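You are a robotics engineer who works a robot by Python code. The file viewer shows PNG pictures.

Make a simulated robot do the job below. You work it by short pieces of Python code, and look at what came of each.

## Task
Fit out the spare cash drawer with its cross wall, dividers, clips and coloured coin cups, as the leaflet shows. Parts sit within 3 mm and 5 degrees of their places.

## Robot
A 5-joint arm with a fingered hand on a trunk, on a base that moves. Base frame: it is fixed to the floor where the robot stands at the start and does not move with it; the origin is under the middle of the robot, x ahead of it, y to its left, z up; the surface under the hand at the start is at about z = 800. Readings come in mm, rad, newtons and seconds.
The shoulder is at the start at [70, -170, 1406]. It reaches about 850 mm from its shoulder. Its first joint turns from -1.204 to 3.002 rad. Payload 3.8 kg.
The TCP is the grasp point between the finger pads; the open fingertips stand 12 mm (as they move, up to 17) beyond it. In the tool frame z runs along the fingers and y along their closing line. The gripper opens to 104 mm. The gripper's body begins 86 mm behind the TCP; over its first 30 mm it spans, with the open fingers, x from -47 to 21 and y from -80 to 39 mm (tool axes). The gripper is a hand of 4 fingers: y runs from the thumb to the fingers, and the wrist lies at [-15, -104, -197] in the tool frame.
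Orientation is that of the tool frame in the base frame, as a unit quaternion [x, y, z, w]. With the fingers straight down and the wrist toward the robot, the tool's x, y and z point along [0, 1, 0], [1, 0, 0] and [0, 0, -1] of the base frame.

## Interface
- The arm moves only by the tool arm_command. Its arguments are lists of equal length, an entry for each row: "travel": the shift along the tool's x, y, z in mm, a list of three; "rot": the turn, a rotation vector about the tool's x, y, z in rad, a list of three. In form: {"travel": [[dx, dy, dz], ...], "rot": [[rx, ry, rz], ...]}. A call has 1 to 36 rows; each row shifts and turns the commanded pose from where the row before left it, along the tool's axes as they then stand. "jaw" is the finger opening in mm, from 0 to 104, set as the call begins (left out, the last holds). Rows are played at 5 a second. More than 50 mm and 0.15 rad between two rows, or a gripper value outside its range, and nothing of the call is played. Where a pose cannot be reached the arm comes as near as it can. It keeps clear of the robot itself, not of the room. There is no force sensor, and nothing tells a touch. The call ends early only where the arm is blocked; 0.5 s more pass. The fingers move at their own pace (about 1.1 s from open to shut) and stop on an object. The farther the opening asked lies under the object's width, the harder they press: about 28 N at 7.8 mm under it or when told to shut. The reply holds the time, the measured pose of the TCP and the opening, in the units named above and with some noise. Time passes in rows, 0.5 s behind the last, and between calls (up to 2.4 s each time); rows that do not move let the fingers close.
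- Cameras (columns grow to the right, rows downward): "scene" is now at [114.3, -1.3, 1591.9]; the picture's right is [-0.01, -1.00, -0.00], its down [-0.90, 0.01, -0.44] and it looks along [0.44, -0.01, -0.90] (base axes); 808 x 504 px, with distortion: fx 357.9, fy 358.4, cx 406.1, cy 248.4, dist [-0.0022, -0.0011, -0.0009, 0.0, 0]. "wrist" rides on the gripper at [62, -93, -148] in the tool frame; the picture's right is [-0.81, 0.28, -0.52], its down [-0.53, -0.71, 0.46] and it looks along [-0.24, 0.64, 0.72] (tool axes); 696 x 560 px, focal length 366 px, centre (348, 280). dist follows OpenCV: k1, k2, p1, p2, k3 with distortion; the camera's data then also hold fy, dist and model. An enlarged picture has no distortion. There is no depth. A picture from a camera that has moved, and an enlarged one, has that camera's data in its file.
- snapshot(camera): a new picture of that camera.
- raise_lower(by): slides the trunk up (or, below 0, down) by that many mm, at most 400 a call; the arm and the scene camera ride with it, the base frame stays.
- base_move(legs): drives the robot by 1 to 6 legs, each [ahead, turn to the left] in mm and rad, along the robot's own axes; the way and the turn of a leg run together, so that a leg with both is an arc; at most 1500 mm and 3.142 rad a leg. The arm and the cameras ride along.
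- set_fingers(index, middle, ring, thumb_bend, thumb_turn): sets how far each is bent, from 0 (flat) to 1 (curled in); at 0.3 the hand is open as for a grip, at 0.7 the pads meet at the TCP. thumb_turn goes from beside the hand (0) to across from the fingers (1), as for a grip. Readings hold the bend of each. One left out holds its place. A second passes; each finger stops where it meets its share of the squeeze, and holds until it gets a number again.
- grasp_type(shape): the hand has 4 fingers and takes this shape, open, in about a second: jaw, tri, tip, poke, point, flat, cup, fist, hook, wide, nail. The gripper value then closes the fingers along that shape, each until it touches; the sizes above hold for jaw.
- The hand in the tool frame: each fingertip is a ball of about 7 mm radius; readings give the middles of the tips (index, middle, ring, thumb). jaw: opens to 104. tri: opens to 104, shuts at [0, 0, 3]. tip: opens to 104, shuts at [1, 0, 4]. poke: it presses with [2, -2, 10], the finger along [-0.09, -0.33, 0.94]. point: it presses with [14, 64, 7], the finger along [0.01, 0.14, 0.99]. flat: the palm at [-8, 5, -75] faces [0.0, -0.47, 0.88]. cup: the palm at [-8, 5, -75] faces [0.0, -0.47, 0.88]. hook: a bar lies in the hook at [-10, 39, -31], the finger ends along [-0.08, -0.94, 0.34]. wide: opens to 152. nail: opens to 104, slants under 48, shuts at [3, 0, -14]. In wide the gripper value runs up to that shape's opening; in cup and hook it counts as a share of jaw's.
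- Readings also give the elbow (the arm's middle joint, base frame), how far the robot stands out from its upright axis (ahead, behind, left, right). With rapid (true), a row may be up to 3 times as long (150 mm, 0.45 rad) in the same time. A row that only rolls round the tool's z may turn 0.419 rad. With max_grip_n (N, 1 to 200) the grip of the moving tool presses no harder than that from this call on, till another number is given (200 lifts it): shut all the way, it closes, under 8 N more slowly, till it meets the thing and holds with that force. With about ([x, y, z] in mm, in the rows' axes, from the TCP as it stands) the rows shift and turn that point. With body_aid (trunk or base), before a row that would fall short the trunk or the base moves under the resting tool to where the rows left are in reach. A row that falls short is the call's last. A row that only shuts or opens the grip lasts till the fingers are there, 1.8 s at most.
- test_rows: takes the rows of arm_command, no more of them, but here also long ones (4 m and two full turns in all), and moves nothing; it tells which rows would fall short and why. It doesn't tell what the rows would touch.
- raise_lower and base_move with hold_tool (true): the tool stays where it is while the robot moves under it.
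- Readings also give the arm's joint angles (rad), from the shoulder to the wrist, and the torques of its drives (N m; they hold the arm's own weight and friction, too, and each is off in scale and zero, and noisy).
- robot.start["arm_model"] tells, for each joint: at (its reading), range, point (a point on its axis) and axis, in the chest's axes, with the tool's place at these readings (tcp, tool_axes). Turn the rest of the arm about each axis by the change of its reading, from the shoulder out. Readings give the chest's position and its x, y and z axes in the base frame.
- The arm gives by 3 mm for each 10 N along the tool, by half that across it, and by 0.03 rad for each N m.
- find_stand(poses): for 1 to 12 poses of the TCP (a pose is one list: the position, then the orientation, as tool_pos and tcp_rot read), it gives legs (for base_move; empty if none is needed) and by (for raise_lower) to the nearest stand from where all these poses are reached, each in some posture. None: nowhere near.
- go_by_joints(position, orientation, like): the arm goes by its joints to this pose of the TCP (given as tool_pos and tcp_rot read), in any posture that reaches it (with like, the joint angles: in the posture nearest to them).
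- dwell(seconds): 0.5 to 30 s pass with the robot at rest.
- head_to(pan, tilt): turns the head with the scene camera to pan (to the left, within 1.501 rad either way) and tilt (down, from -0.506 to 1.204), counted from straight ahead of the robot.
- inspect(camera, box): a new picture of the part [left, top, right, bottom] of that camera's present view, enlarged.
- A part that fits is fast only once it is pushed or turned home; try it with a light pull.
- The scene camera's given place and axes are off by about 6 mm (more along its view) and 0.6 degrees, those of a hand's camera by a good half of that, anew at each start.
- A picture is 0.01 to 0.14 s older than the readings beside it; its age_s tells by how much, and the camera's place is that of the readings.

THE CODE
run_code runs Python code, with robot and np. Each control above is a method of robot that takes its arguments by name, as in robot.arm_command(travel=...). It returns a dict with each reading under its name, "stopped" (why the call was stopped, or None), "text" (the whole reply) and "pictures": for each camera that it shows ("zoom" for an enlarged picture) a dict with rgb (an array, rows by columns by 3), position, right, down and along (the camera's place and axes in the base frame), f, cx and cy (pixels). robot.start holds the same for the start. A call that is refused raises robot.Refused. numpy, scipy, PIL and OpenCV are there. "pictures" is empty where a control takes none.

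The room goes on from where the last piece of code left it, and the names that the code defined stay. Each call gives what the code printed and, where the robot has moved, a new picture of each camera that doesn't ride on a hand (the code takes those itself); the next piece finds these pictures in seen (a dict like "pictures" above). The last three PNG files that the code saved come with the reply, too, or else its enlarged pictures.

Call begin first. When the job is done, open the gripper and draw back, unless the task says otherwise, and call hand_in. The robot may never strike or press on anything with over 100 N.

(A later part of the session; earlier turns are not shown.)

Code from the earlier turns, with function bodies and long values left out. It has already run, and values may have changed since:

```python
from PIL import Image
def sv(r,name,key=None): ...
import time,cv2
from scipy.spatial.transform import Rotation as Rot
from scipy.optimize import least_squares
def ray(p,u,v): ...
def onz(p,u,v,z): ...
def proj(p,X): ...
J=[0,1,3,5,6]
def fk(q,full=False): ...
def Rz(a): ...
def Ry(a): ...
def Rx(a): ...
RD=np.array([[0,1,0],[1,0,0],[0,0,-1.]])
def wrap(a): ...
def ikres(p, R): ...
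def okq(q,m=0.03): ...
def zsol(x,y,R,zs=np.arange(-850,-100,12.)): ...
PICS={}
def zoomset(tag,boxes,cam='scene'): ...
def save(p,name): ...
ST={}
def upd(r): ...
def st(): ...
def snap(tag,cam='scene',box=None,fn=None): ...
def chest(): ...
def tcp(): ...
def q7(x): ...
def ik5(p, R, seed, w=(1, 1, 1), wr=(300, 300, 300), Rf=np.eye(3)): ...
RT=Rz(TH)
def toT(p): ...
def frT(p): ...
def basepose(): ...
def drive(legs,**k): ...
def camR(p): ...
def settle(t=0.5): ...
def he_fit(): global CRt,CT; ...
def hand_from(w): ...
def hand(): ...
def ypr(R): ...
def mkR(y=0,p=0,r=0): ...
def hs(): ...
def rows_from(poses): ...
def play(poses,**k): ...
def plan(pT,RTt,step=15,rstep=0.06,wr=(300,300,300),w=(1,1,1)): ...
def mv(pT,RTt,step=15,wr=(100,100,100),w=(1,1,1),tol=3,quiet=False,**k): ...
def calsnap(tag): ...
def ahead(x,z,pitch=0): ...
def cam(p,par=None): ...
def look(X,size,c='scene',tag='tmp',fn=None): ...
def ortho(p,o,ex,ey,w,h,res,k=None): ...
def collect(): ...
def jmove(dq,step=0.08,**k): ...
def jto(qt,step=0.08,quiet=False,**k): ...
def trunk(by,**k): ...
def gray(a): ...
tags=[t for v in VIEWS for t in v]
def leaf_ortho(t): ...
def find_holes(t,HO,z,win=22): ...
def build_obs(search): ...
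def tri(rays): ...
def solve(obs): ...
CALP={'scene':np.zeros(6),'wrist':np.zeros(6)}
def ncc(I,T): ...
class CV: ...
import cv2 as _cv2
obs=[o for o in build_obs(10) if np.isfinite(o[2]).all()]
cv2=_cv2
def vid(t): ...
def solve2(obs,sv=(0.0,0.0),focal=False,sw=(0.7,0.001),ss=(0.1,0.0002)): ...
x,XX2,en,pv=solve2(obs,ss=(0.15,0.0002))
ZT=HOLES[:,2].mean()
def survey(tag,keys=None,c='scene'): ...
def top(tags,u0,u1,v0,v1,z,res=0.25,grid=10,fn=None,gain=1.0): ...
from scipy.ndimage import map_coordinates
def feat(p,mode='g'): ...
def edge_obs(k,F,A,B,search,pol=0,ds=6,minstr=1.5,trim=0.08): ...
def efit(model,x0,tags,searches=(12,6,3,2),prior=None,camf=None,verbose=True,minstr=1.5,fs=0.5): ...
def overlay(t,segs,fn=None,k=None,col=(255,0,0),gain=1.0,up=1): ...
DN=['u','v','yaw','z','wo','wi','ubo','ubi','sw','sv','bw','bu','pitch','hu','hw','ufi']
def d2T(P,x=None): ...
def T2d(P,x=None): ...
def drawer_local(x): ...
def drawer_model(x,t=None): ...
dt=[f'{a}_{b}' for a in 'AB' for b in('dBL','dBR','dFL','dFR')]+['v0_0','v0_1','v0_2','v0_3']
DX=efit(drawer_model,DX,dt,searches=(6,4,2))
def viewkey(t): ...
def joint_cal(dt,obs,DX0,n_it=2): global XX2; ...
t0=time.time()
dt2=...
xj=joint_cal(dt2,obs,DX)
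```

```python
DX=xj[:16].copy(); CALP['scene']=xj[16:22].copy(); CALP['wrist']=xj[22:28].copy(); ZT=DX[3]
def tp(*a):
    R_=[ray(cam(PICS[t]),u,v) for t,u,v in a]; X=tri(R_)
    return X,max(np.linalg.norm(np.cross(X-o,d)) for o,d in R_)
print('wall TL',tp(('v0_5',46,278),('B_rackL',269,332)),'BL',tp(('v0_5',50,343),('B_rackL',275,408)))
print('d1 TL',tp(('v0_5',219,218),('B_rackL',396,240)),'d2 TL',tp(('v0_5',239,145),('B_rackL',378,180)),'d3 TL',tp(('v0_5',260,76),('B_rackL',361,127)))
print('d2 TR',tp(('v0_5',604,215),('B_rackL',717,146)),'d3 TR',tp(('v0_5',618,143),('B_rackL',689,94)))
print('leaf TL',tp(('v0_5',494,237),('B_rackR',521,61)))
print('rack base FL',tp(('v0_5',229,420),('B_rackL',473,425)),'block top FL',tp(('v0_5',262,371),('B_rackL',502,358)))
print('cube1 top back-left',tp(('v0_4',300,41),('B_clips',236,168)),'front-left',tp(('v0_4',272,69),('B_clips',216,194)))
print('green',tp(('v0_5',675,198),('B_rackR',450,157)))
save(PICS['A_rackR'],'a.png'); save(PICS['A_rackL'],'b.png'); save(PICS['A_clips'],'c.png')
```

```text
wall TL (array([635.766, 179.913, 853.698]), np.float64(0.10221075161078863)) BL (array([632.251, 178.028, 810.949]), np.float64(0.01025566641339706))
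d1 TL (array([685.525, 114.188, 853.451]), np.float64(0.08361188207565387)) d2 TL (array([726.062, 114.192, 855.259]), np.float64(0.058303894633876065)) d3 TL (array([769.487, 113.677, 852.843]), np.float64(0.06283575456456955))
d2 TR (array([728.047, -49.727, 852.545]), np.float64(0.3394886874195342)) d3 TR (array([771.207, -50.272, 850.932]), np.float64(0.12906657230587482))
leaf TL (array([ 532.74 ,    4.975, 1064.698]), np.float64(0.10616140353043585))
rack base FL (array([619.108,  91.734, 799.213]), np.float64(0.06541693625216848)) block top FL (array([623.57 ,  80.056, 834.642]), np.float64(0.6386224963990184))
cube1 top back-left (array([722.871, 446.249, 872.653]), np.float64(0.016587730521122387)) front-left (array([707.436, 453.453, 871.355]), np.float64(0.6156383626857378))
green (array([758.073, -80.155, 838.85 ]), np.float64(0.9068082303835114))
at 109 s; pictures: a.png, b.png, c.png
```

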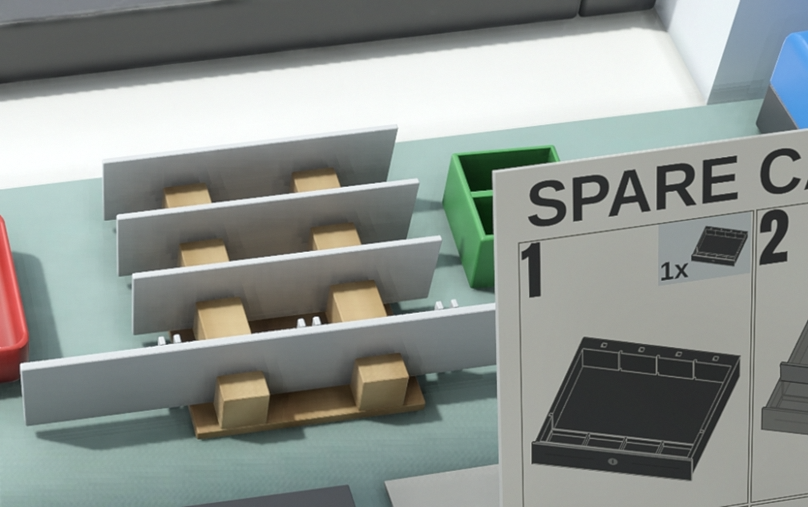

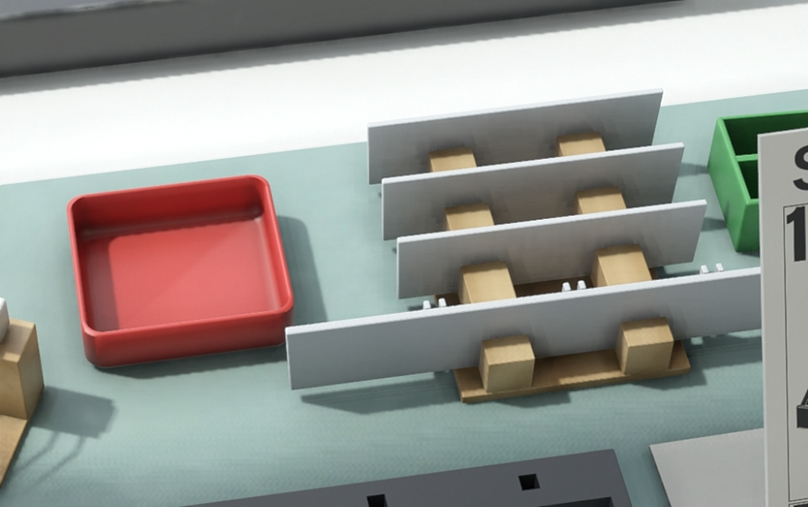

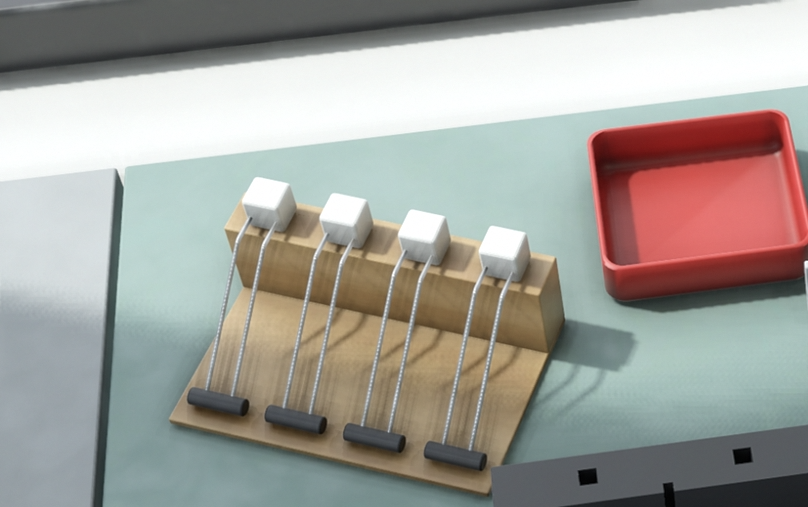

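```python
def pose6(x): return np.array(x[:3],float),Rot.from_euler('ZYX',x[3:6],degrees=True).as_matrix()
def plate_edges(c,R,L,H,t,which='tfblr'):
    "plate frame: x thickness (front face at -t/2), y length, z up, origin at the middle of the top"
    P=lambda x,y,z:c+R@np.array([x,y,z])
    E=dict(t=(P(t/2,L/2,0),P(t/2,-L/2,0),0),f=(P(-t/2,L/2,0),P(-t/2,-L/2,0),0),b=(P(-t/2,L/2,-H),P(-t/2,-L/2,-H),0),l=(P(-t/2,L/2,0),P(-t/2,L/2,-H),0),r=(P(-t/2,-L/2,0),P(-t/2,-L/2,-H),0))
    return [E[w] for w in which]
rt=['v0_5','v1_5','A_rackL','A_rackR','B_rackL','B_rackR']
PL={}
for n,x0,wh in [('wall',[636,32,853,0.4,0,0,295,43,4],'tfbl'),('d1',[687,32,853,0.4,0,0,164,43,3],'tflr'),('d2',[728,32,853,0.4,0,0,164,43,3],'tflr'),('d3',[771,32,852,0.4,0,0,164,43,3],'tflr')]:
    m=lambda x,t:plate_edges(*pose6(x),x[6],x[7],x[8],wh)
    x=efit(m,x0,rt,searches=(5,3,2),prior=[5,5,5,1,3,0.1,(0.01 if n=='wall' else 5),(3 if n=='wall' else .01),1]); PL[n]=x; print(n,x.round(2))
overlay('A_rackL',sum([plate_edges(*pose6(x),*x[6:9]) for x in PL.values()],[]),'a.png')
upd(robot.head_to(pan=-0.3,tilt=0.9)); settle()
ims=[]
for sh in('jaw','tri','tip'):
    upd(robot.grasp_type(shape=sh))
    for j in(30,0):
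        upd(robot.arm_command(travel=[[0,0,0]],rot=[[0,0,0]],jaw=j)); settle(); print(sh,j,ST['opening'],ST['bend'],ST['fingertips'])
        ims.append(snap('tmp','wrist',box=[230,220,500,500])['rgb'])
ims=[cv2.resize(i,None,fx=.8,fy=.8) for i in ims]
Image.fromarray(np.vstack([np.hstack(ims[0::2]),np.hstack(ims[1::2])])).save('b.png')
```

```text
pts 1533 median px 0.12 inl 0.97
wall [635.96  32.62 853.64  -0.17  -0.12  -0.06 295.    45.43   4.71]
pts 761 median px 0.11 inl 0.96
d1 [685.98  31.86 853.77  -0.11  -2.63  -0.   162.23  43.     3.59]
pts 776 median px 0.12 inl 0.97
d2 [728.02  31.9  853.85  -0.16  -2.28  -0.03 161.97  43.     3.62]
pts 762 median px 0.1 inl 0.96
d3 [768.36  31.8  853.75  -0.13  -3.02   0.01 162.25  43.     0.  ]
jaw 30 29.5 [0.59, 0.59, 0.58, 0.59, 1.0] [[5.6, 22.4, 4.1], [-10.8, 21.6, 3.4], [-27.9, 22.3, -0.7], [-0.1, -22.9, 2.9]]
jaw 0 0.0 [0.7, 0.71, 0.71, 0.72, 1.0] [[5.6, 4.0, 3.9], [-11.3, 2.6, 3.3], [-27.3, 4.3, 1.1], [-0.5, 0.2, 0.2]]
tri 30 29.4 [0.59, 0.58, 0.95, 0.58, 1.0] [[8.9, 22.1, 4.0], [-8.2, 22.6, 3.6], [-24.8, -7.0, -55.5], [0.1, -22.9, 2.5]]
tri 0 0.2 [0.71, 0.73, 1.0, 0.76, 1.0] [[9.8, 1.3, 2.9], [-9.0, -1.2, 2.6], [-25.5, -6.6, -62.0], [0.9, 1.9, -0.3]]
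tip 30 29.8 [0.58, 0.93, 0.95, 0.59, 1.0] [[-0.3, 21.7, 4.0], [-9.5, -4.1, -47.5], [-24.6, -6.9, -54.8], [0.6, -22.8, 3.3]]
tip 0 0.0 [0.77, 0.96, 0.99, 0.73, 1.0] [[4.9, -12.9, -5.3], [-9.2, -1.5, -52.9], [-25.2, -7.3, -62.1], [-6.2, 8.1, -2.5]]
at 128 s; pictures: scene, a.png, b.png
```

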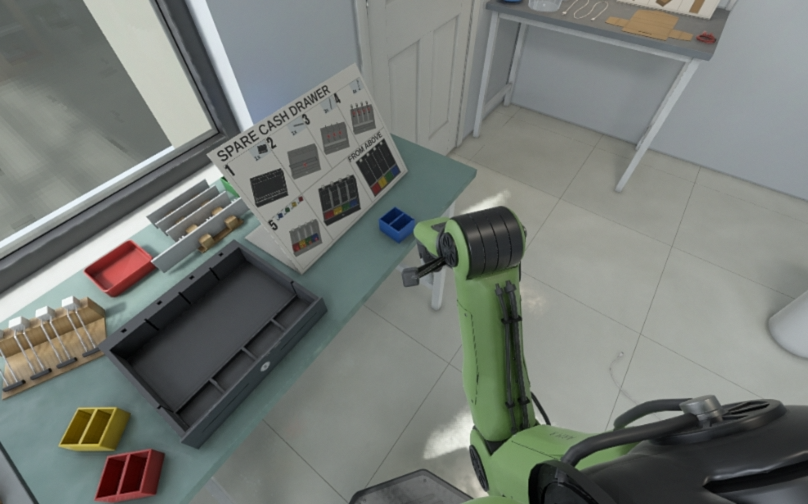

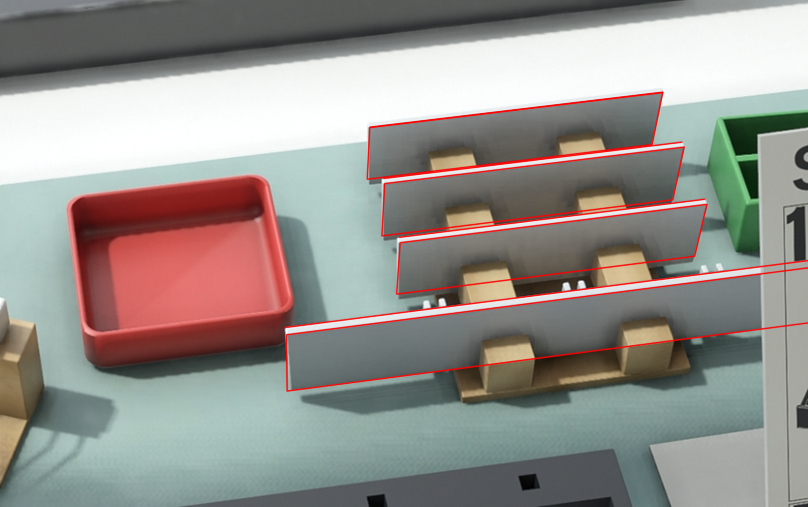

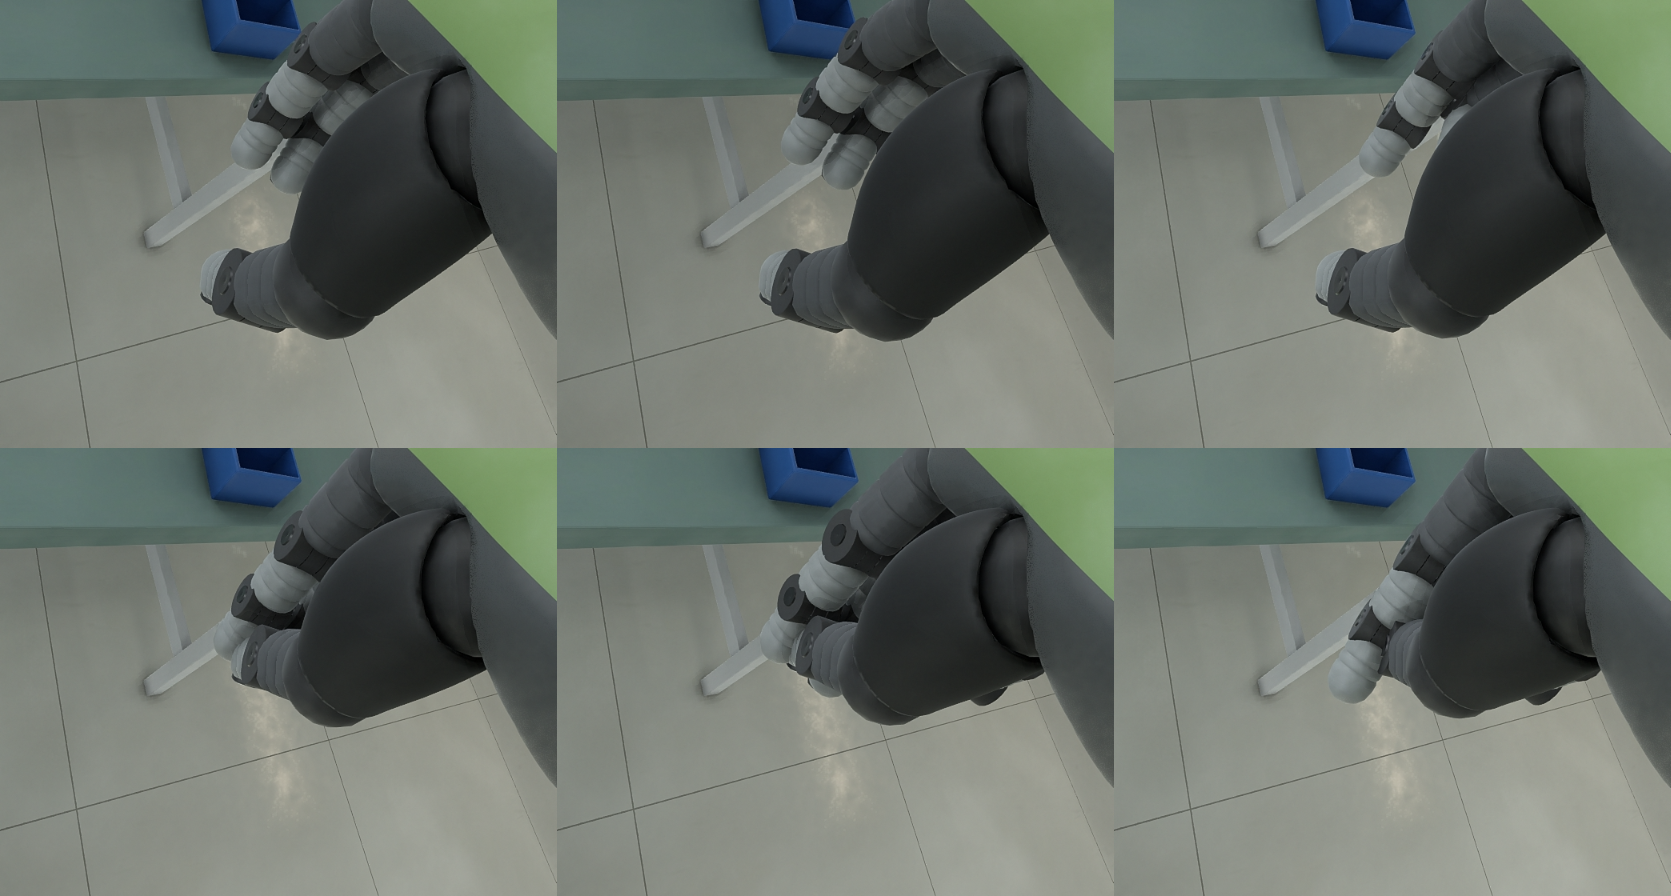

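```python
upd(robot.grasp_type(shape='tri')); upd(robot.arm_command(travel=[[0,0,0]],rot=[[0,0,0]],jaw=20)); settle()
def armpts(q=None,b=None,cz=None):
    q=np.array(ST['joint angles']) if q is None else q; b=basepose() if b is None else b; cz=ST['chest position'][2] if cz is None else cz
    p,R,pts=fk(q,True); Rb=Rz(b[2]); o=np.array([b[0],b[1],cz])
    return {k:o+Rb@v for k,v in pts.items()},o+Rb@p,Rb@R
A_,p,R=armpts(); b=basepose(); ex=Rz(b[2])[:,0]; ey=Rz(b[2])[:,1]
pz=look(A_[5],260,tag='wr')
segs=[(A_[5]+ey*s-ex*100,A_[5]+ey*s+ex*60) for s in(-50,-40,0,40,50)]+[(A_[5]-ey*50,A_[5]+ey*50)]
overlay('wr',segs,'a.png')
trunk(150); mv(*ahead(520,1120,-20)); jmove([0,0,0,0,0,0,1.45])
p,R=hand(); upd(robot.head_to(pan=-0.1,tilt=0.9)); settle(); p,R=hand(); look(p-R[:,2]*40,200,tag='side1')
k=cam(PICS['side1']); print((p-k['position'])/np.linalg.norm(p-k['position'])@R)
def toolview(t,fn,ax=0):
    p,R=hand(); im=ortho(PICS[t],p+R@np.array([0,-100,-120]),R[:,1],R[:,2],200,150,0.25)
    for s in range(-100,101,10): cv2.line(im,((s+100)*4,0),((s+100)*4,600),(255,0,0) if s==0 else (90,90,200),1) if s%20==0 else None
    for s in range(-120,31,20): cv2.line(im,(0,(s+120)*4),(800,(s+120)*4),(255,0,0) if s==0 else (90,90,200),1)
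    Image.fromarray(im).save(fn)
toolview('side1','b.png'); print(ST['fingertips'])
```

```text
resid [-0. -0. -0.] [ 0.05 -0.04  0.08]
hand T [ 160.  -115.2 1120.1] ypr [-38.19 -19.88   0.15] open 20.5 q [ 0.115 -0.002  2.272 -1.395  0.   ] base [-155.  327.] -38.18 chest z 1416.9
hand T [ 193.  -114.3 1159.3] ypr [-93.01  14.34  59.08] open 20.5 q [ 0.115 -0.002  2.276 -1.398  1.447] base [-155.1  326.9] -38.18 chest z 1416.9
[-0.264  0.706  0.657]
[[8.3, 16.7, 3.8], [-8.4, 17.6, 4.0], [-25.1, -7.6, -54.2], [-0.1, -17.9, 3.5]]
at 144 s; pictures: scene, a.png, b.png
```

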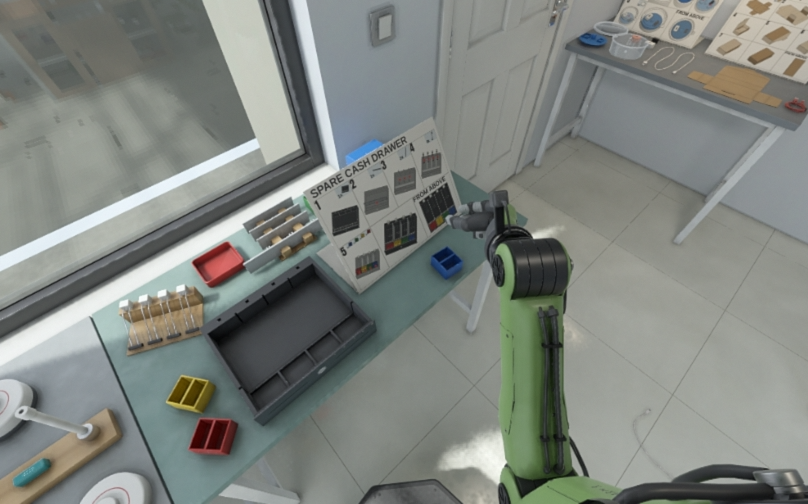

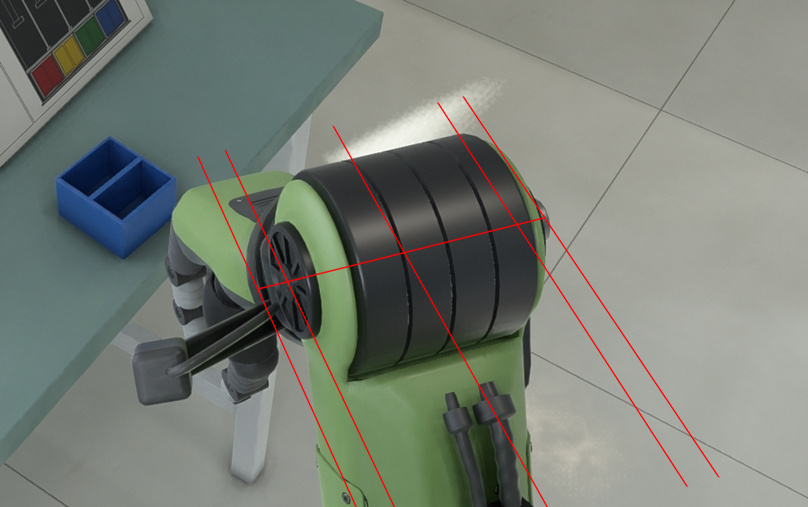

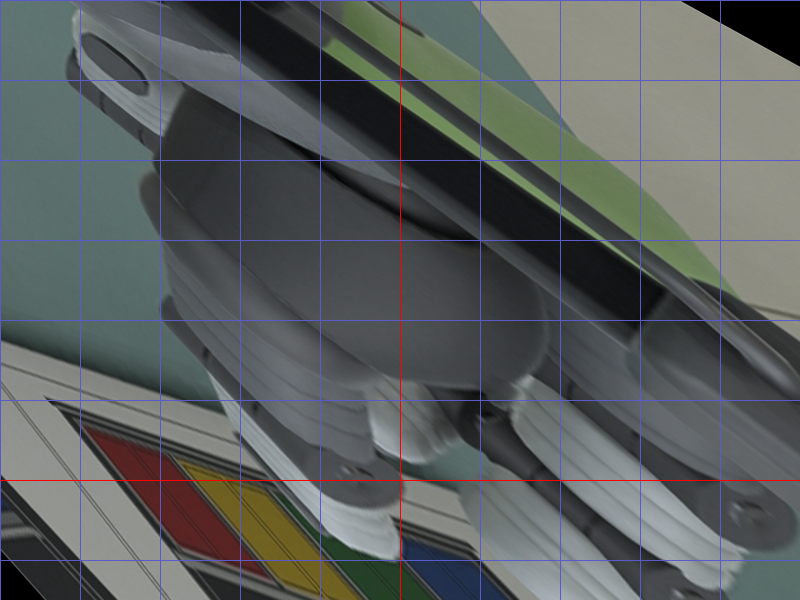

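```python
k=cam(snap('tmp')); best=[]
q=np.array(ST['joint angles'])
for q6 in np.arange(-1.6,0.3,0.1):
    for q7_ in np.arange(-2,2.01,0.1):
        qq=q.copy(); qq[5]=q6; qq[6]=q7_; A_,p,R=armpts(qq); d=(p-k['position']); d/=np.linalg.norm(d); best.append((-abs(d@R[:,0]),q6,q7_,d@R,p))
best.sort(key=lambda a:a[0]); print(best[:2]); bb=[b for b in best if b[3][0]<0][0]; print(bb)
qq=q.copy(); qq[5]=bb[1]; qq[6]=bb[2]; jto(qq)
upd(robot.head_to(pan=-0.3,tilt=0.6)); settle(); p,R=hand(); look(p-R[:,2]*40,220,tag='side1'); toolview('side1','a.png')
upd(robot.grasp_type(shape='tip')); upd(robot.arm_command(travel=[[0,0,0]],rot=[[0,0,0]],jaw=16)); settle(); look(p-R[:,2]*40,220,tag='side2'); toolview('side2','b.png'); print(ST['fingertips'])
upd(robot.grasp_type(shape='nail')); upd(robot.arm_command(travel=[[0,0,0]],rot=[[0,0,0]],jaw=16)); settle(); look(p-R[:,2]*40,220,tag='side3'); toolview('side3','c.png'); print(ST['fingertips'])
```

```text
[(np.float64(-0.991846865677712), np.float64(0.2000000000000015), np.float64(1.2000000000000028), array([-0.992,  0.035,  0.122]), array([ 131.782,  -65.03 , 1458.764])), (np.float64(-0.9914820341320015), np.float64(0.2000000000000015), np.float64(-2.0), array([0.991, 0.011, 0.13 ]), array([  84.54 , -125.243, 1458.601]))]
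(np.float64(-0.991846865677712), np.float64(0.2000000000000015), np.float64(1.2000000000000028), array([-0.992,  0.035,  0.122]), array([ 131.782,  -65.03 , 1458.764]))
hand T [ 132.3  -66.  1460.3] ypr [-122.75  -41.54  139.25] open 20.5 q [0.106 0.002 2.269 0.216 1.204] base [-155.3  327.3] -38.18 chest z 1421.1
[[0.8, 13.7, 4.2], [-8.7, -4.2, -47.2], [-25.1, -7.6, -54.2], [0.0, -16.2, 2.7]]
[[2.8, 15.2, -12.7], [-8.8, -4.4, -47.5], [-24.8, -6.9, -55.4], [3.1, -15.7, -14.7]]
at 159 s; pictures: scene, a.png, b.png, c.png
```

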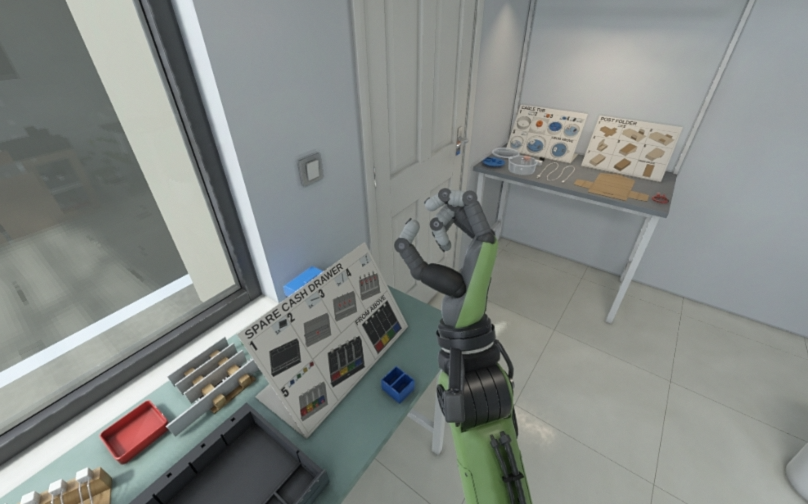

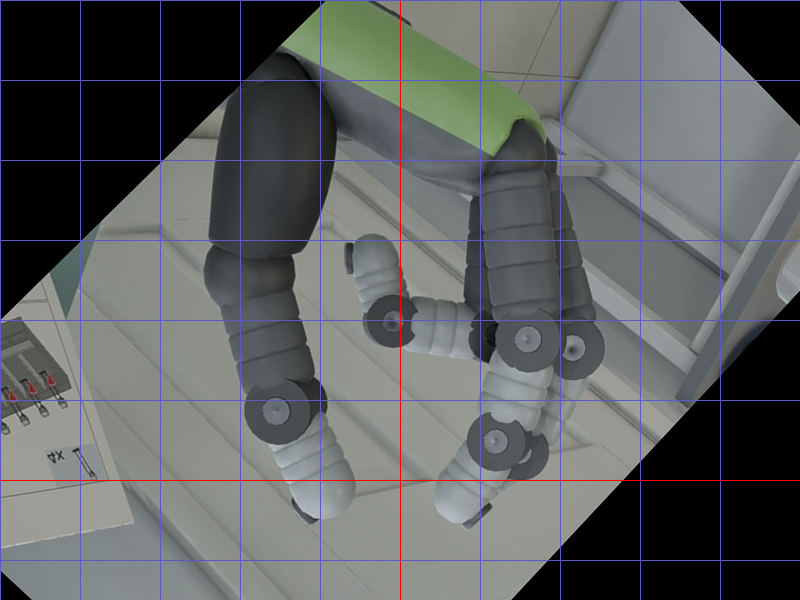

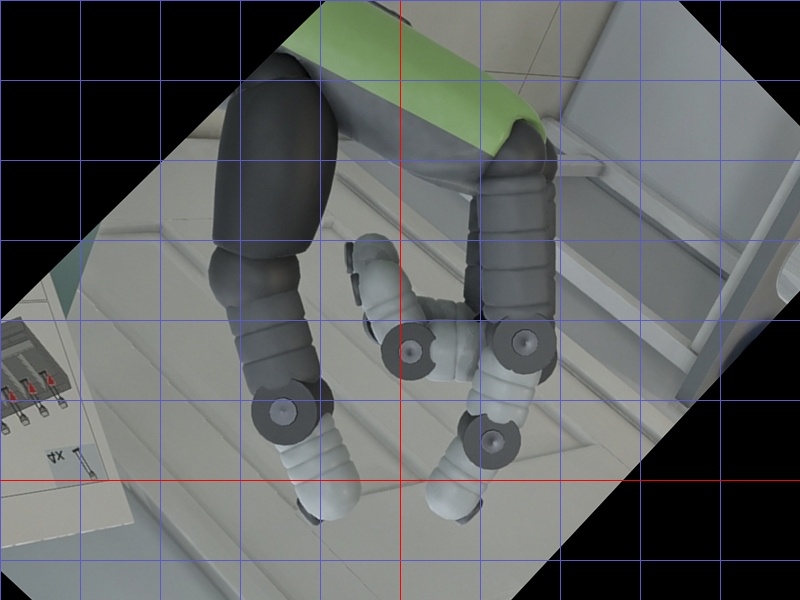

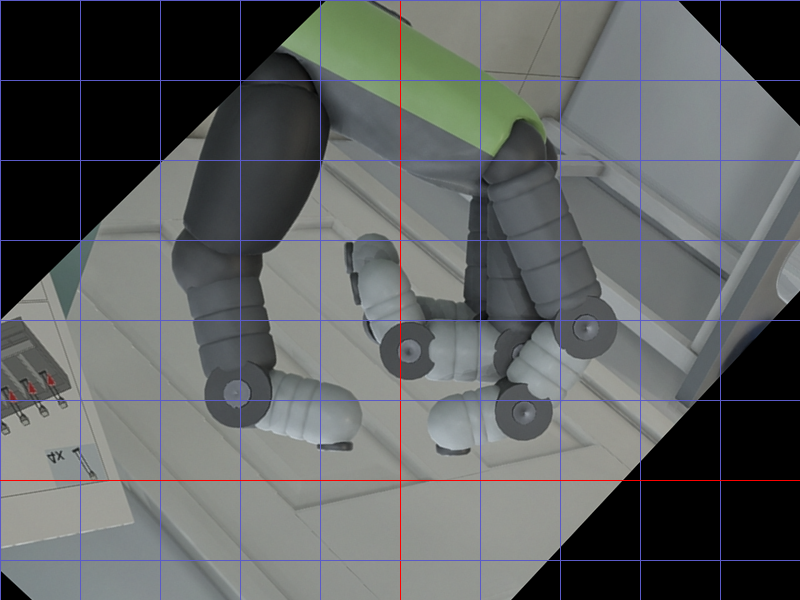

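```python
upd(robot.grasp_type(shape='tri')); upd(robot.arm_command(travel=[[0,0,0]],rot=[[0,0,0]],jaw=16))
qh,_,_=ik5(np.array([450,-154.5,-340]),RD,[0,0,0,2,0,-1.5,0]); print(qh)
jto(qh)
def stand_planar(pT,h,ub,cz,yaw=0,pitch=0,seed=(0.7,1.1,-1.1,0)):
    "base v and joints with q2=0 so that the tool has this yaw and pitch; roll is free"
    def f(x):
        q=np.array([x[0],0,0,x[1],0,x[2],x[3]]); A_,p,R=armpts(q,np.array([ub,x[4],np.radians(h)]),cz); e=ypr(R)
        return np.r_[p-pT,5*(e[0]-yaw),5*(e[1]-pitch)]
    s=least_squares(f,list(seed)+[pT[1]+154],bounds=([-1.1,0.1,-1.95,-2.9,-2e3],[2.9,2.48,1.95,2.9,2e3])); x=s.x
    q=np.array([x[0],0,0,x[1],0,x[2],x[3]]); b=np.array([ub,x[4],np.radians(h)])
    return q,b,np.abs(s.fun).max()
LT=np.array([533,5,1065.]); LB=np.array([380,5,800.])
LPTS=np.array([LB+(LT-LB)*s+np.array([0,-w,0]) for s in np.linspace(0,1,32) for w in np.linspace(0,430,44)])
def segd(P,a,b):
    t=np.clip((P-a)@(b-a)/((b-a)@(b-a)),0,1); return np.linalg.norm(P-a-t[:,None]*(b-a),axis=1).min()
def leaf_clear(q,b,cz):
    A_,p,R=armpts(q,b,cz)
    d=[segd(LPTS,A_[1],A_[3])-65,segd(LPTS,A_[3],A_[5])-50,segd(LPTS,A_[5],p+R@np.array([-15,-45,-118]))-48,
       segd(LPTS,p+R@np.array([-15,-45,-118]),p+R@np.array([-12,20,-80]))-38,segd(LPTS,p+R@np.array([-12,0,-70]),p+R@np.array([-5,0,-15]))-45,segd(LPTS,p+R@np.array([62,-93,-148]),A_[6])-22]
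    return np.array(d)
for h in(0,-8,-12,-16):
    for v in(45,55,70):
        q,b,e=stand_planar(np.array([636,v,848.]),h,-20,1350); print(h,v,q[J],b[:2].round(),round(e,2),ypr(armpts(q,b,1350)[2]).round(1),leaf_clear(q,b,1350).round())
```

```text
[ 0.104  0.     0.     2.309  0.    -1.767  0.   ]
hand T [ 103.7  -73.3 1081. ] ypr [-38.33  -0.25  -0.02] open 14.9 q [ 0.103  0.002  2.311 -1.765  0.002] base [-155.3  327.4] -38.18 chest z 1421.1
0 45 [ 0.532  0.     1.046 -0.933  0.   ] [-20. 199.] 0.0 [-0. -0. -0.] [187. -25. -21.  65. 120.  42.]
0 55 [ 0.532  0.     1.046 -0.933  0.   ] [-20. 209.] 0.0 [ 0.  0. -0.] [188. -15. -12.  68. 122.  47.]
0 70 [ 0.532  0.     1.046 -0.933  0.   ] [-20. 224.] 0.0 [-0. -0. -0.] [191.   0.   3.  74. 126.  56.]
-8 45 [ 0.657  0.     0.828 -0.832 -0.175] [-20. 300.] 0.0 [ 0.   0.  -6.1] [207.  -3.  -1.  68. 121.  50.]
-8 55 [ 0.657  0.     0.828 -0.832 -0.175] [-20. 310.] 0.0 [ 0.  -0.  -6.1] [210.   7.   9.  72. 124.  56.]
-8 70 [ 0.657  0.     0.828 -0.832 -0.175] [-20. 325.] 0.0 [ 0.  -0.  -6.1] [216.  22.  24.  79. 128.  67.]
-12 45 [ 0.765  0.     0.623 -0.725 -0.263] [-20. 352.] 0.0 [ 0.   0.  -9.2] [222.   8.  10.  71. 122.  55.]
-12 55 [ 0.765  0.     0.623 -0.725 -0.263] [-20. 362.] 0.0 [-0.   0.  -9.2] [226.  18.  20.  75. 125.  62.]
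-12 70 [ 0.765  0.     0.623 -0.725 -0.263] [-20. 377.] 0.0 [-0.  -0.  -9.2] [233.  32.  34.  83. 130.  73.]
-16 45 [ 0.975  0.     0.191 -0.482 -0.353] [-20. 406.] 4.23 [  0.   -0.4 -12.7] [240.  19.  20.  69. 118.  58.]
-16 55 [ 0.975  0.     0.191 -0.482 -0.353] [-20. 416.] 4.23 [  0.   -0.4 -12.7] [245.  29.  30.  74. 121.  66.]
-16 70 [ 0.975  0.     0.191 -0.482 -0.353] [-20. 431.] 4.23 [  0.   -0.4 -12.7] [252.  44.  45.  83. 126.  78.]
at 170 s; pictures: scene
```

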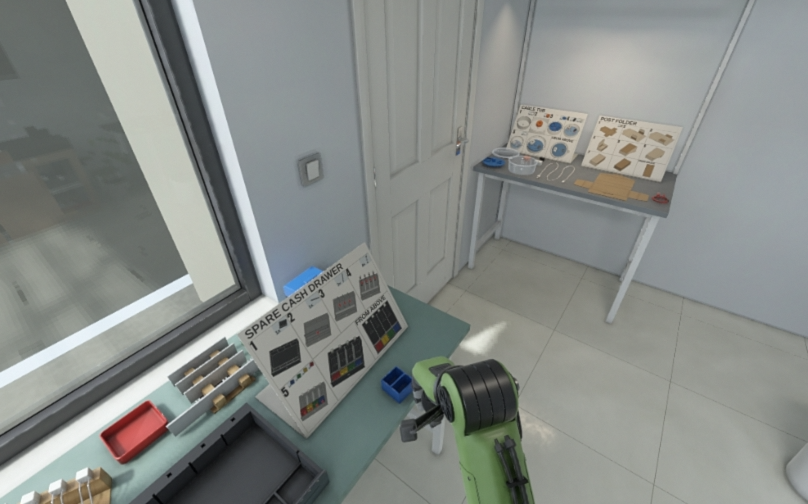

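```python
def turn_to(h,tol=0.12,n=4,quiet=True):
    for i in range(n):
        e=wrap(np.radians(h)-basepose()[2])
        if abs(np.degrees(e))<tol: break
        upd(robot.base_move(legs=[[0.0,float(e)]])); upd(robot.dwell(seconds=0.5))
def bp():
    "base pose with the place taken from the steadier scene camera"
    return basepose()
def line_to(u,v,back=None):
    b=basepose(); d=np.array([u,v])-b[:2]; a=np.arctan2(d[1],d[0]); L=np.linalg.norm(d)
    if back is None: back=abs(wrap(a-b[2]))>np.pi/2
    if back: a=wrap(a+np.pi); L=-L
    turn_to(np.degrees(a),tol=max(0.15,np.degrees(0.6/max(abs(L),1))),n=3)
    b=basepose(); L=(np.array([u,v])-b[:2])@np.array([np.cos(b[2]),np.sin(b[2])])
    r=upd(robot.base_move(legs=[[float(L),0.0]])); upd(robot.dwell(seconds=0.5))
    if r.get('stopped'): print(r['text'])
def pb(): b=basepose(); print('base',b[:2].round(1),np.degrees(b[2]).round(2))
upd(robot.head_to(pan=-0.1,tilt=1.0))
q,bt,e=stand_planar(np.array([636,50,848.]),-12,-20,1300); print(q,bt)
pre=bt[:2]-140*np.array([np.cos(bt[2]),np.sin(bt[2])])
line_to(*pre,back=False); pb(); line_to(*bt[:2]); pb(); turn_to(-12); settle(); hs()
```

```text
[ 0.717  0.     0.     0.892  0.    -0.946 -0.263] [-20.    357.23   -0.209]
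base [-156.5  384.7] 91.63
base [-18.1 358.8] 168.68
hand T [ 390.2  113.4 1080. ] ypr [-12.1   -0.37   0.2 ] open 14.9 q [ 0.103 -0.002  2.306 -1.758  0.002] base [-20.2 357.9] -11.98 chest z 1421.1
at 198 s; pictures: scene
```

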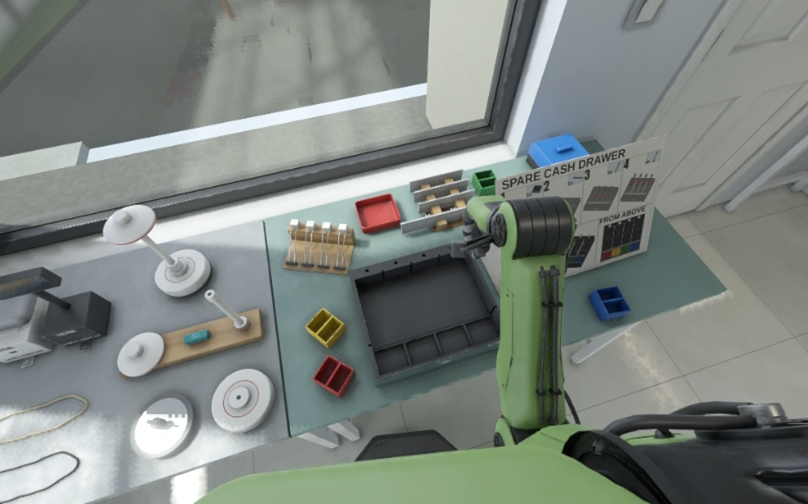

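```python
survey('C')
trunk(1300-ST['chest position'][2]); 
WR=(400,400,400)
def mvf(pT,yaw,pitch,step=15,**k):
    "position, yaw and pitch held; roll about the table's u axis is free"
    p,R=hand(); roll=ypr(R)[2]
    for i in range(2):
        poses,qs,ep,er=plan(pT,mkR(yaw,pitch,roll),step=1000,wr=(3,400,400)); roll+=er[0]
    return mv(pT,mkR(yaw,pitch,roll),step=step,wr=(30,400,400),**k)
def plan(pT,RTt,step=15,rstep=0.06,wr=(300,300,300),w=(1,1,1)):
    p0,Ra=hand(); q=np.array(ST['joint angles']); C,CR=chest(); CRT=RT.T@CR
    pc,Rc=fk(q)
    dp=CRT.T@(np.array(pT,float)-p0); dR=Rot.from_matrix(CRT.T@RTt@Ra.T@CRT).as_rotvec()
    n=int(max(1,np.ceil(np.linalg.norm(dp)/step),np.ceil(np.linalg.norm(dR)/rstep)))
    poses=[(pc,Rc)]; qs=[q]
    for i in range(1,n+1):
        q,ep,er=ik5(pc+dp*i/n,Rot.from_rotvec(dR*i/n).as_matrix()@Rc,q,w=w,wr=wr,Rf=CRT.T)
        poses.append(fk(q)); qs.append(q)
    return poses,qs,CRT@ep,CRT@er
p,R=hand(); b=basepose()
q1_,_,_=ik5(np.array([450,-154.5,-340]),RD,ST['joint angles']); jmove([0,0,0,0,0,0,-0.263])
mvf([636,51,925],-0.17,0)
print(leaf_clear(np.array(ST['joint angles']),basepose(),ST['chest position'][2]))
upd(robot.head_to(pan=-0.25,tilt=0.75)); settle()
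snap('t','wrist',fn='a.png'); look([636,50,880],250,tag='t2',fn='b.png')
```

```text
hand T [385.8 104.6 957.5] ypr [-0.17  0.64 -8.81] open 14.9 q [ 0.101 -0.002  2.306 -1.756 -0.258] base [-19.7 358.6] -11.99 chest z 1300.0
 resid [ 0.  0. -0.] [-0.  0. -0.]
hand T [635.4  52.2 923.9] ypr [-0.29  0.03 -8.96] open 14.9 q [ 0.73   0.     1.136 -1.204 -0.258] base [-19.7 358.5] -11.99 chest z 1300.0
[204.332  34.861  17.411  41.393  86.494  43.491]
at 209 s; pictures: scene, a.png, b.png
```

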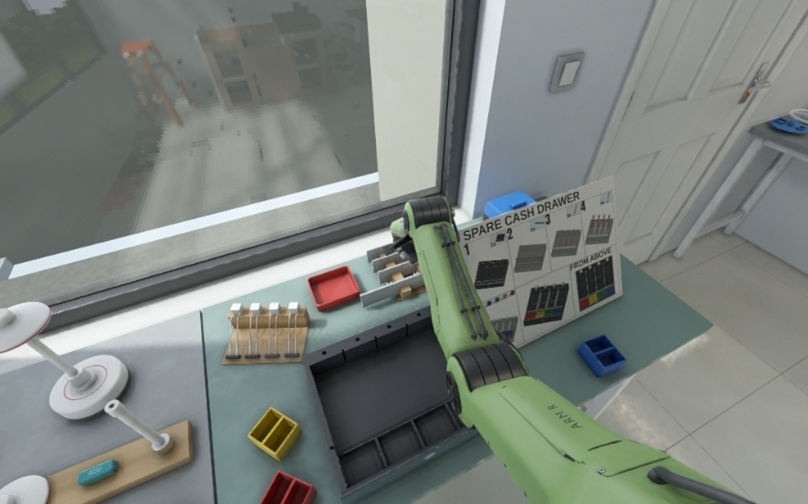

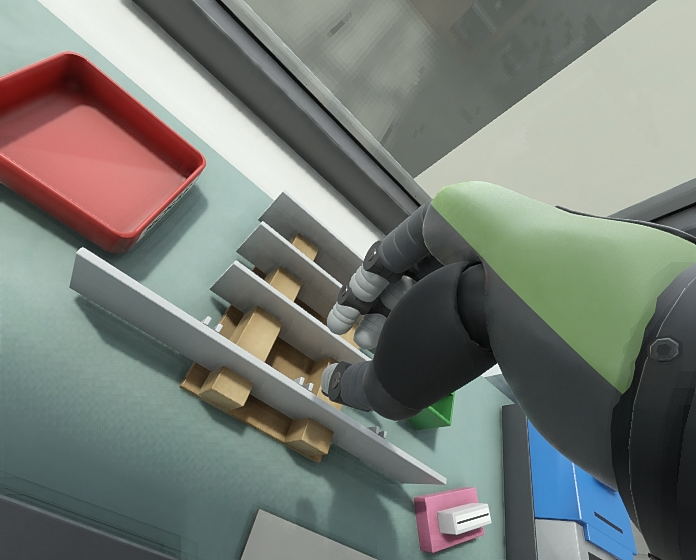

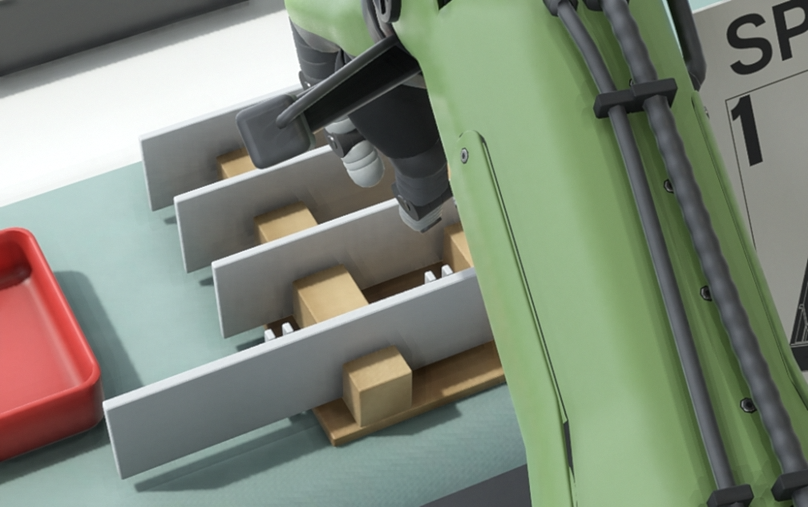

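```python
he_fit()
look([636,40,850],90,'wrist',tag='w_rib'); look([636,150,840],120,'wrist',tag='w_L'); look([636,-80,840],140,'wrist',tag='w_R'); snap('w_all','wrist')
x=PL['wall']
m=lambda x,t:plate_edges(*pose6(x),x[6],x[7],x[8],'tfblr')
xw=efit(m,x,['w_L','w_R','w_rib'],searches=(14,6,3),prior=[5,5,.01,1,.01,0.1,5,3,1]); print(xw.round(2))
im=overlay('w_rib',m(xw,0)); k=cam(PICS['w_rib']); p,R=hand()
for f_ in ST['fingertips']:
    X=p+R@np.array(f_); uv=proj(k,X)[0]; rr=7*k['f']/((X-k['position'])@k['along']); cv2.circle(im,tuple(int(c) for c in uv),int(rr),(0,255,0),1)
Image.fromarray(im).save('a.png')
top('w_rib',620,660,10,60,853.7,res=0.06,grid=2,fn='b.png')
im=PICS['t2']['rgb'].copy(); k=cam(PICS['t2'])
for f_ in ST['fingertips']:
    X=p+R@np.array(f_); uv=proj(k,X)[0]; rr=7*k['f']/((X-k['position'])@k['along']); cv2.circle(im,tuple(int(c) for c in uv),int(rr),(0,255,0),1)
Image.fromarray(cv2.resize(im[80:300,280:520],None,fx=3,fy=3)).save('c.png')
```

```text
pts 911 median px 0.08 inl 0.96
[636.25  32.37 853.64  -0.28  -0.98  -0.2  294.72  47.23   4.75]
at 209 s; pictures: a.png, b.png, c.png
```

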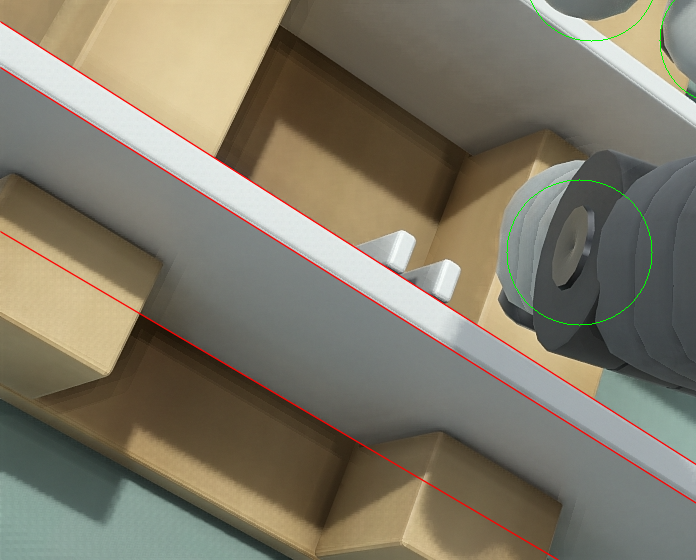

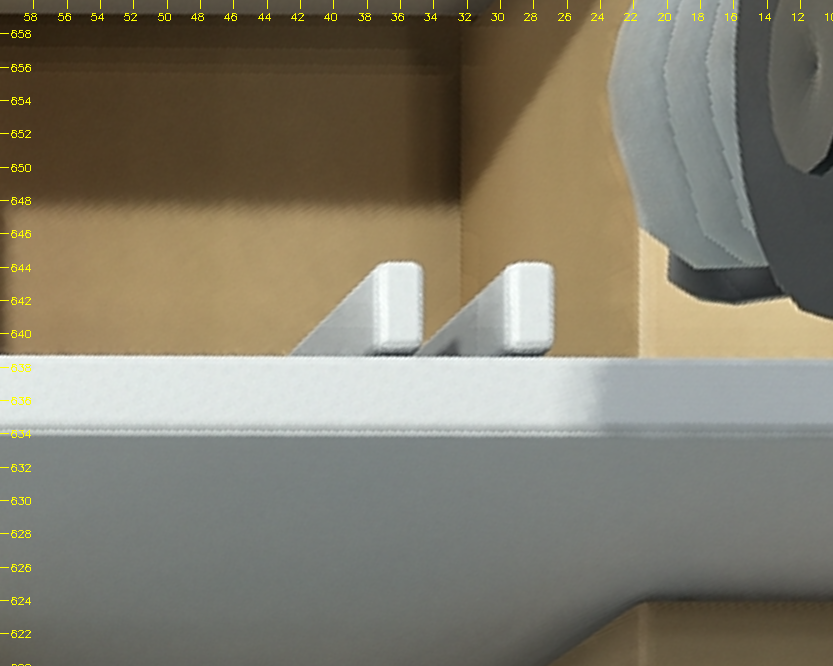

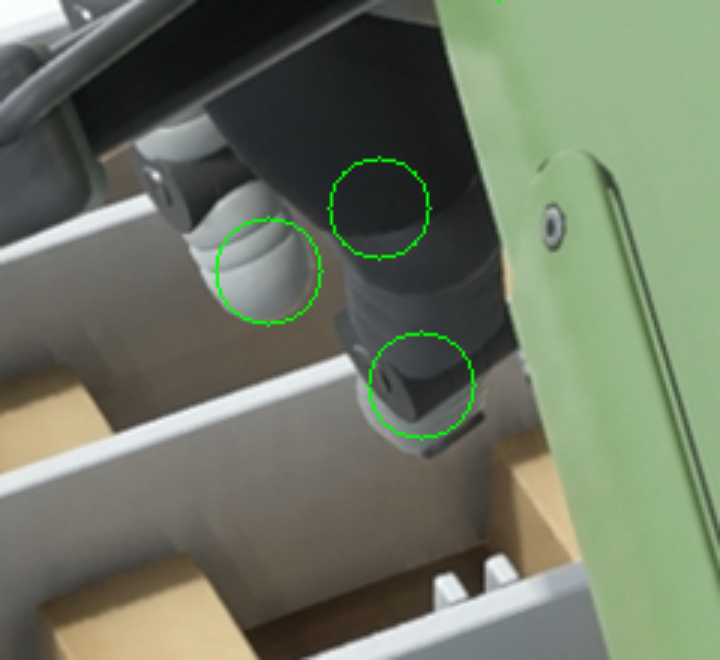

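```python
mvf([636.2,57,875],-0.2,0)
mvf([636.2,57,846],-0.2,0,step=8)
p,R=hand(); look(p,110,'wrist',tag='t',fn='a.png'); look(p,120,'scene',tag='t2',fn='b.png'); print(ST['joint torques'])
```

```text
resid [-0. -0. -0.] [ 0. -0.  0.]
hand T [636.7  56.9 875.4] ypr [ 0.07  0.08 -8.57] open 14.9 q [ 0.714 -0.007  0.995 -1.047 -0.258] base [-19.7 358.5] -11.99 chest z 1300.0
 resid [-0. -0. -0.] [ 0. -0.  0.]
hand T [635.3  56.6 845.5] ypr [-0.47  0.14 -8.43] open 14.9 q [ 0.714 -0.007  0.89  -0.944 -0.25 ] base [-19.7 358.6] -11.99 chest z 1300.0
[22.99, -0.29, 0.02, 6.32, 0.2, 0.85, 0.01]
at 212 s; pictures: scene, a.png, b.png
```

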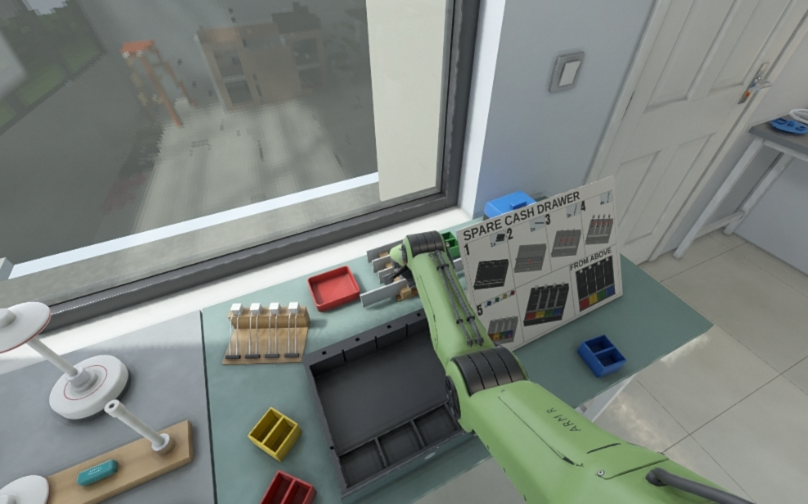

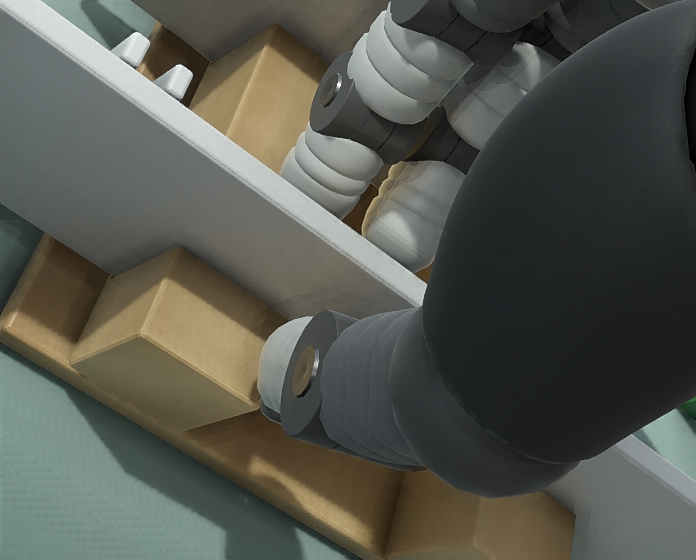

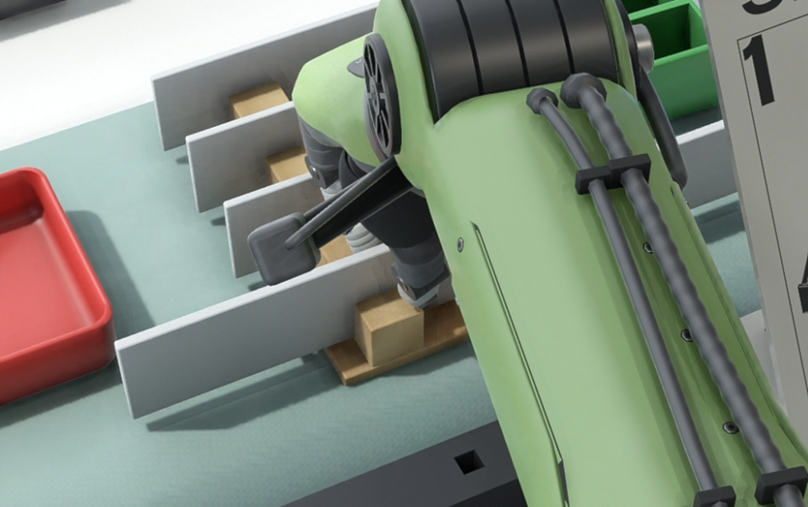

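```python
def grip(j,n=1,**k):
    r=upd(robot.arm_command(travel=[[0,0,0]]*n,rot=[[0,0,0]]*n,jaw=float(j),**k)); settle(); print('open',ST['opening'],ST['bend'],ST['fingertips']); return r
grip(0,max_grip_n=25)
hs(); look([636,150,840],120,'wrist',tag='w_L'); snap('w_all','wrist',fn='a.png'); p,R=hand(); look(p,110,'wrist',tag='w_M',fn='b.png')
print(efit(m,xw,['w_L','w_M','w_all'],searches=(14,6,3),prior=[5,5,.01,1,3,0.1,.01,.01,.01]).round(2))
```

```text
open 0.0 [0.7, 0.7, 0.99, 0.69, 1.0] [[10.9, 4.4, 4.2], [-8.7, 5.7, 3.0], [-25.2, -7.7, -60.3], [0.6, -8.4, 3.3]]
hand T [635.6  56.  845.5] ypr [-0.56  0.1  -8.41] open 0.0 q [ 0.716 -0.007  0.888 -0.942 -0.248] base [-19.6 358.4] -11.99 chest z 1299.9
pts 816 median px 0.1 inl 0.94
[636.47  31.71 853.64  -0.23   0.33  -0.11 294.72  47.23   4.87]
at 214 s; pictures: scene, a.png, b.png
```

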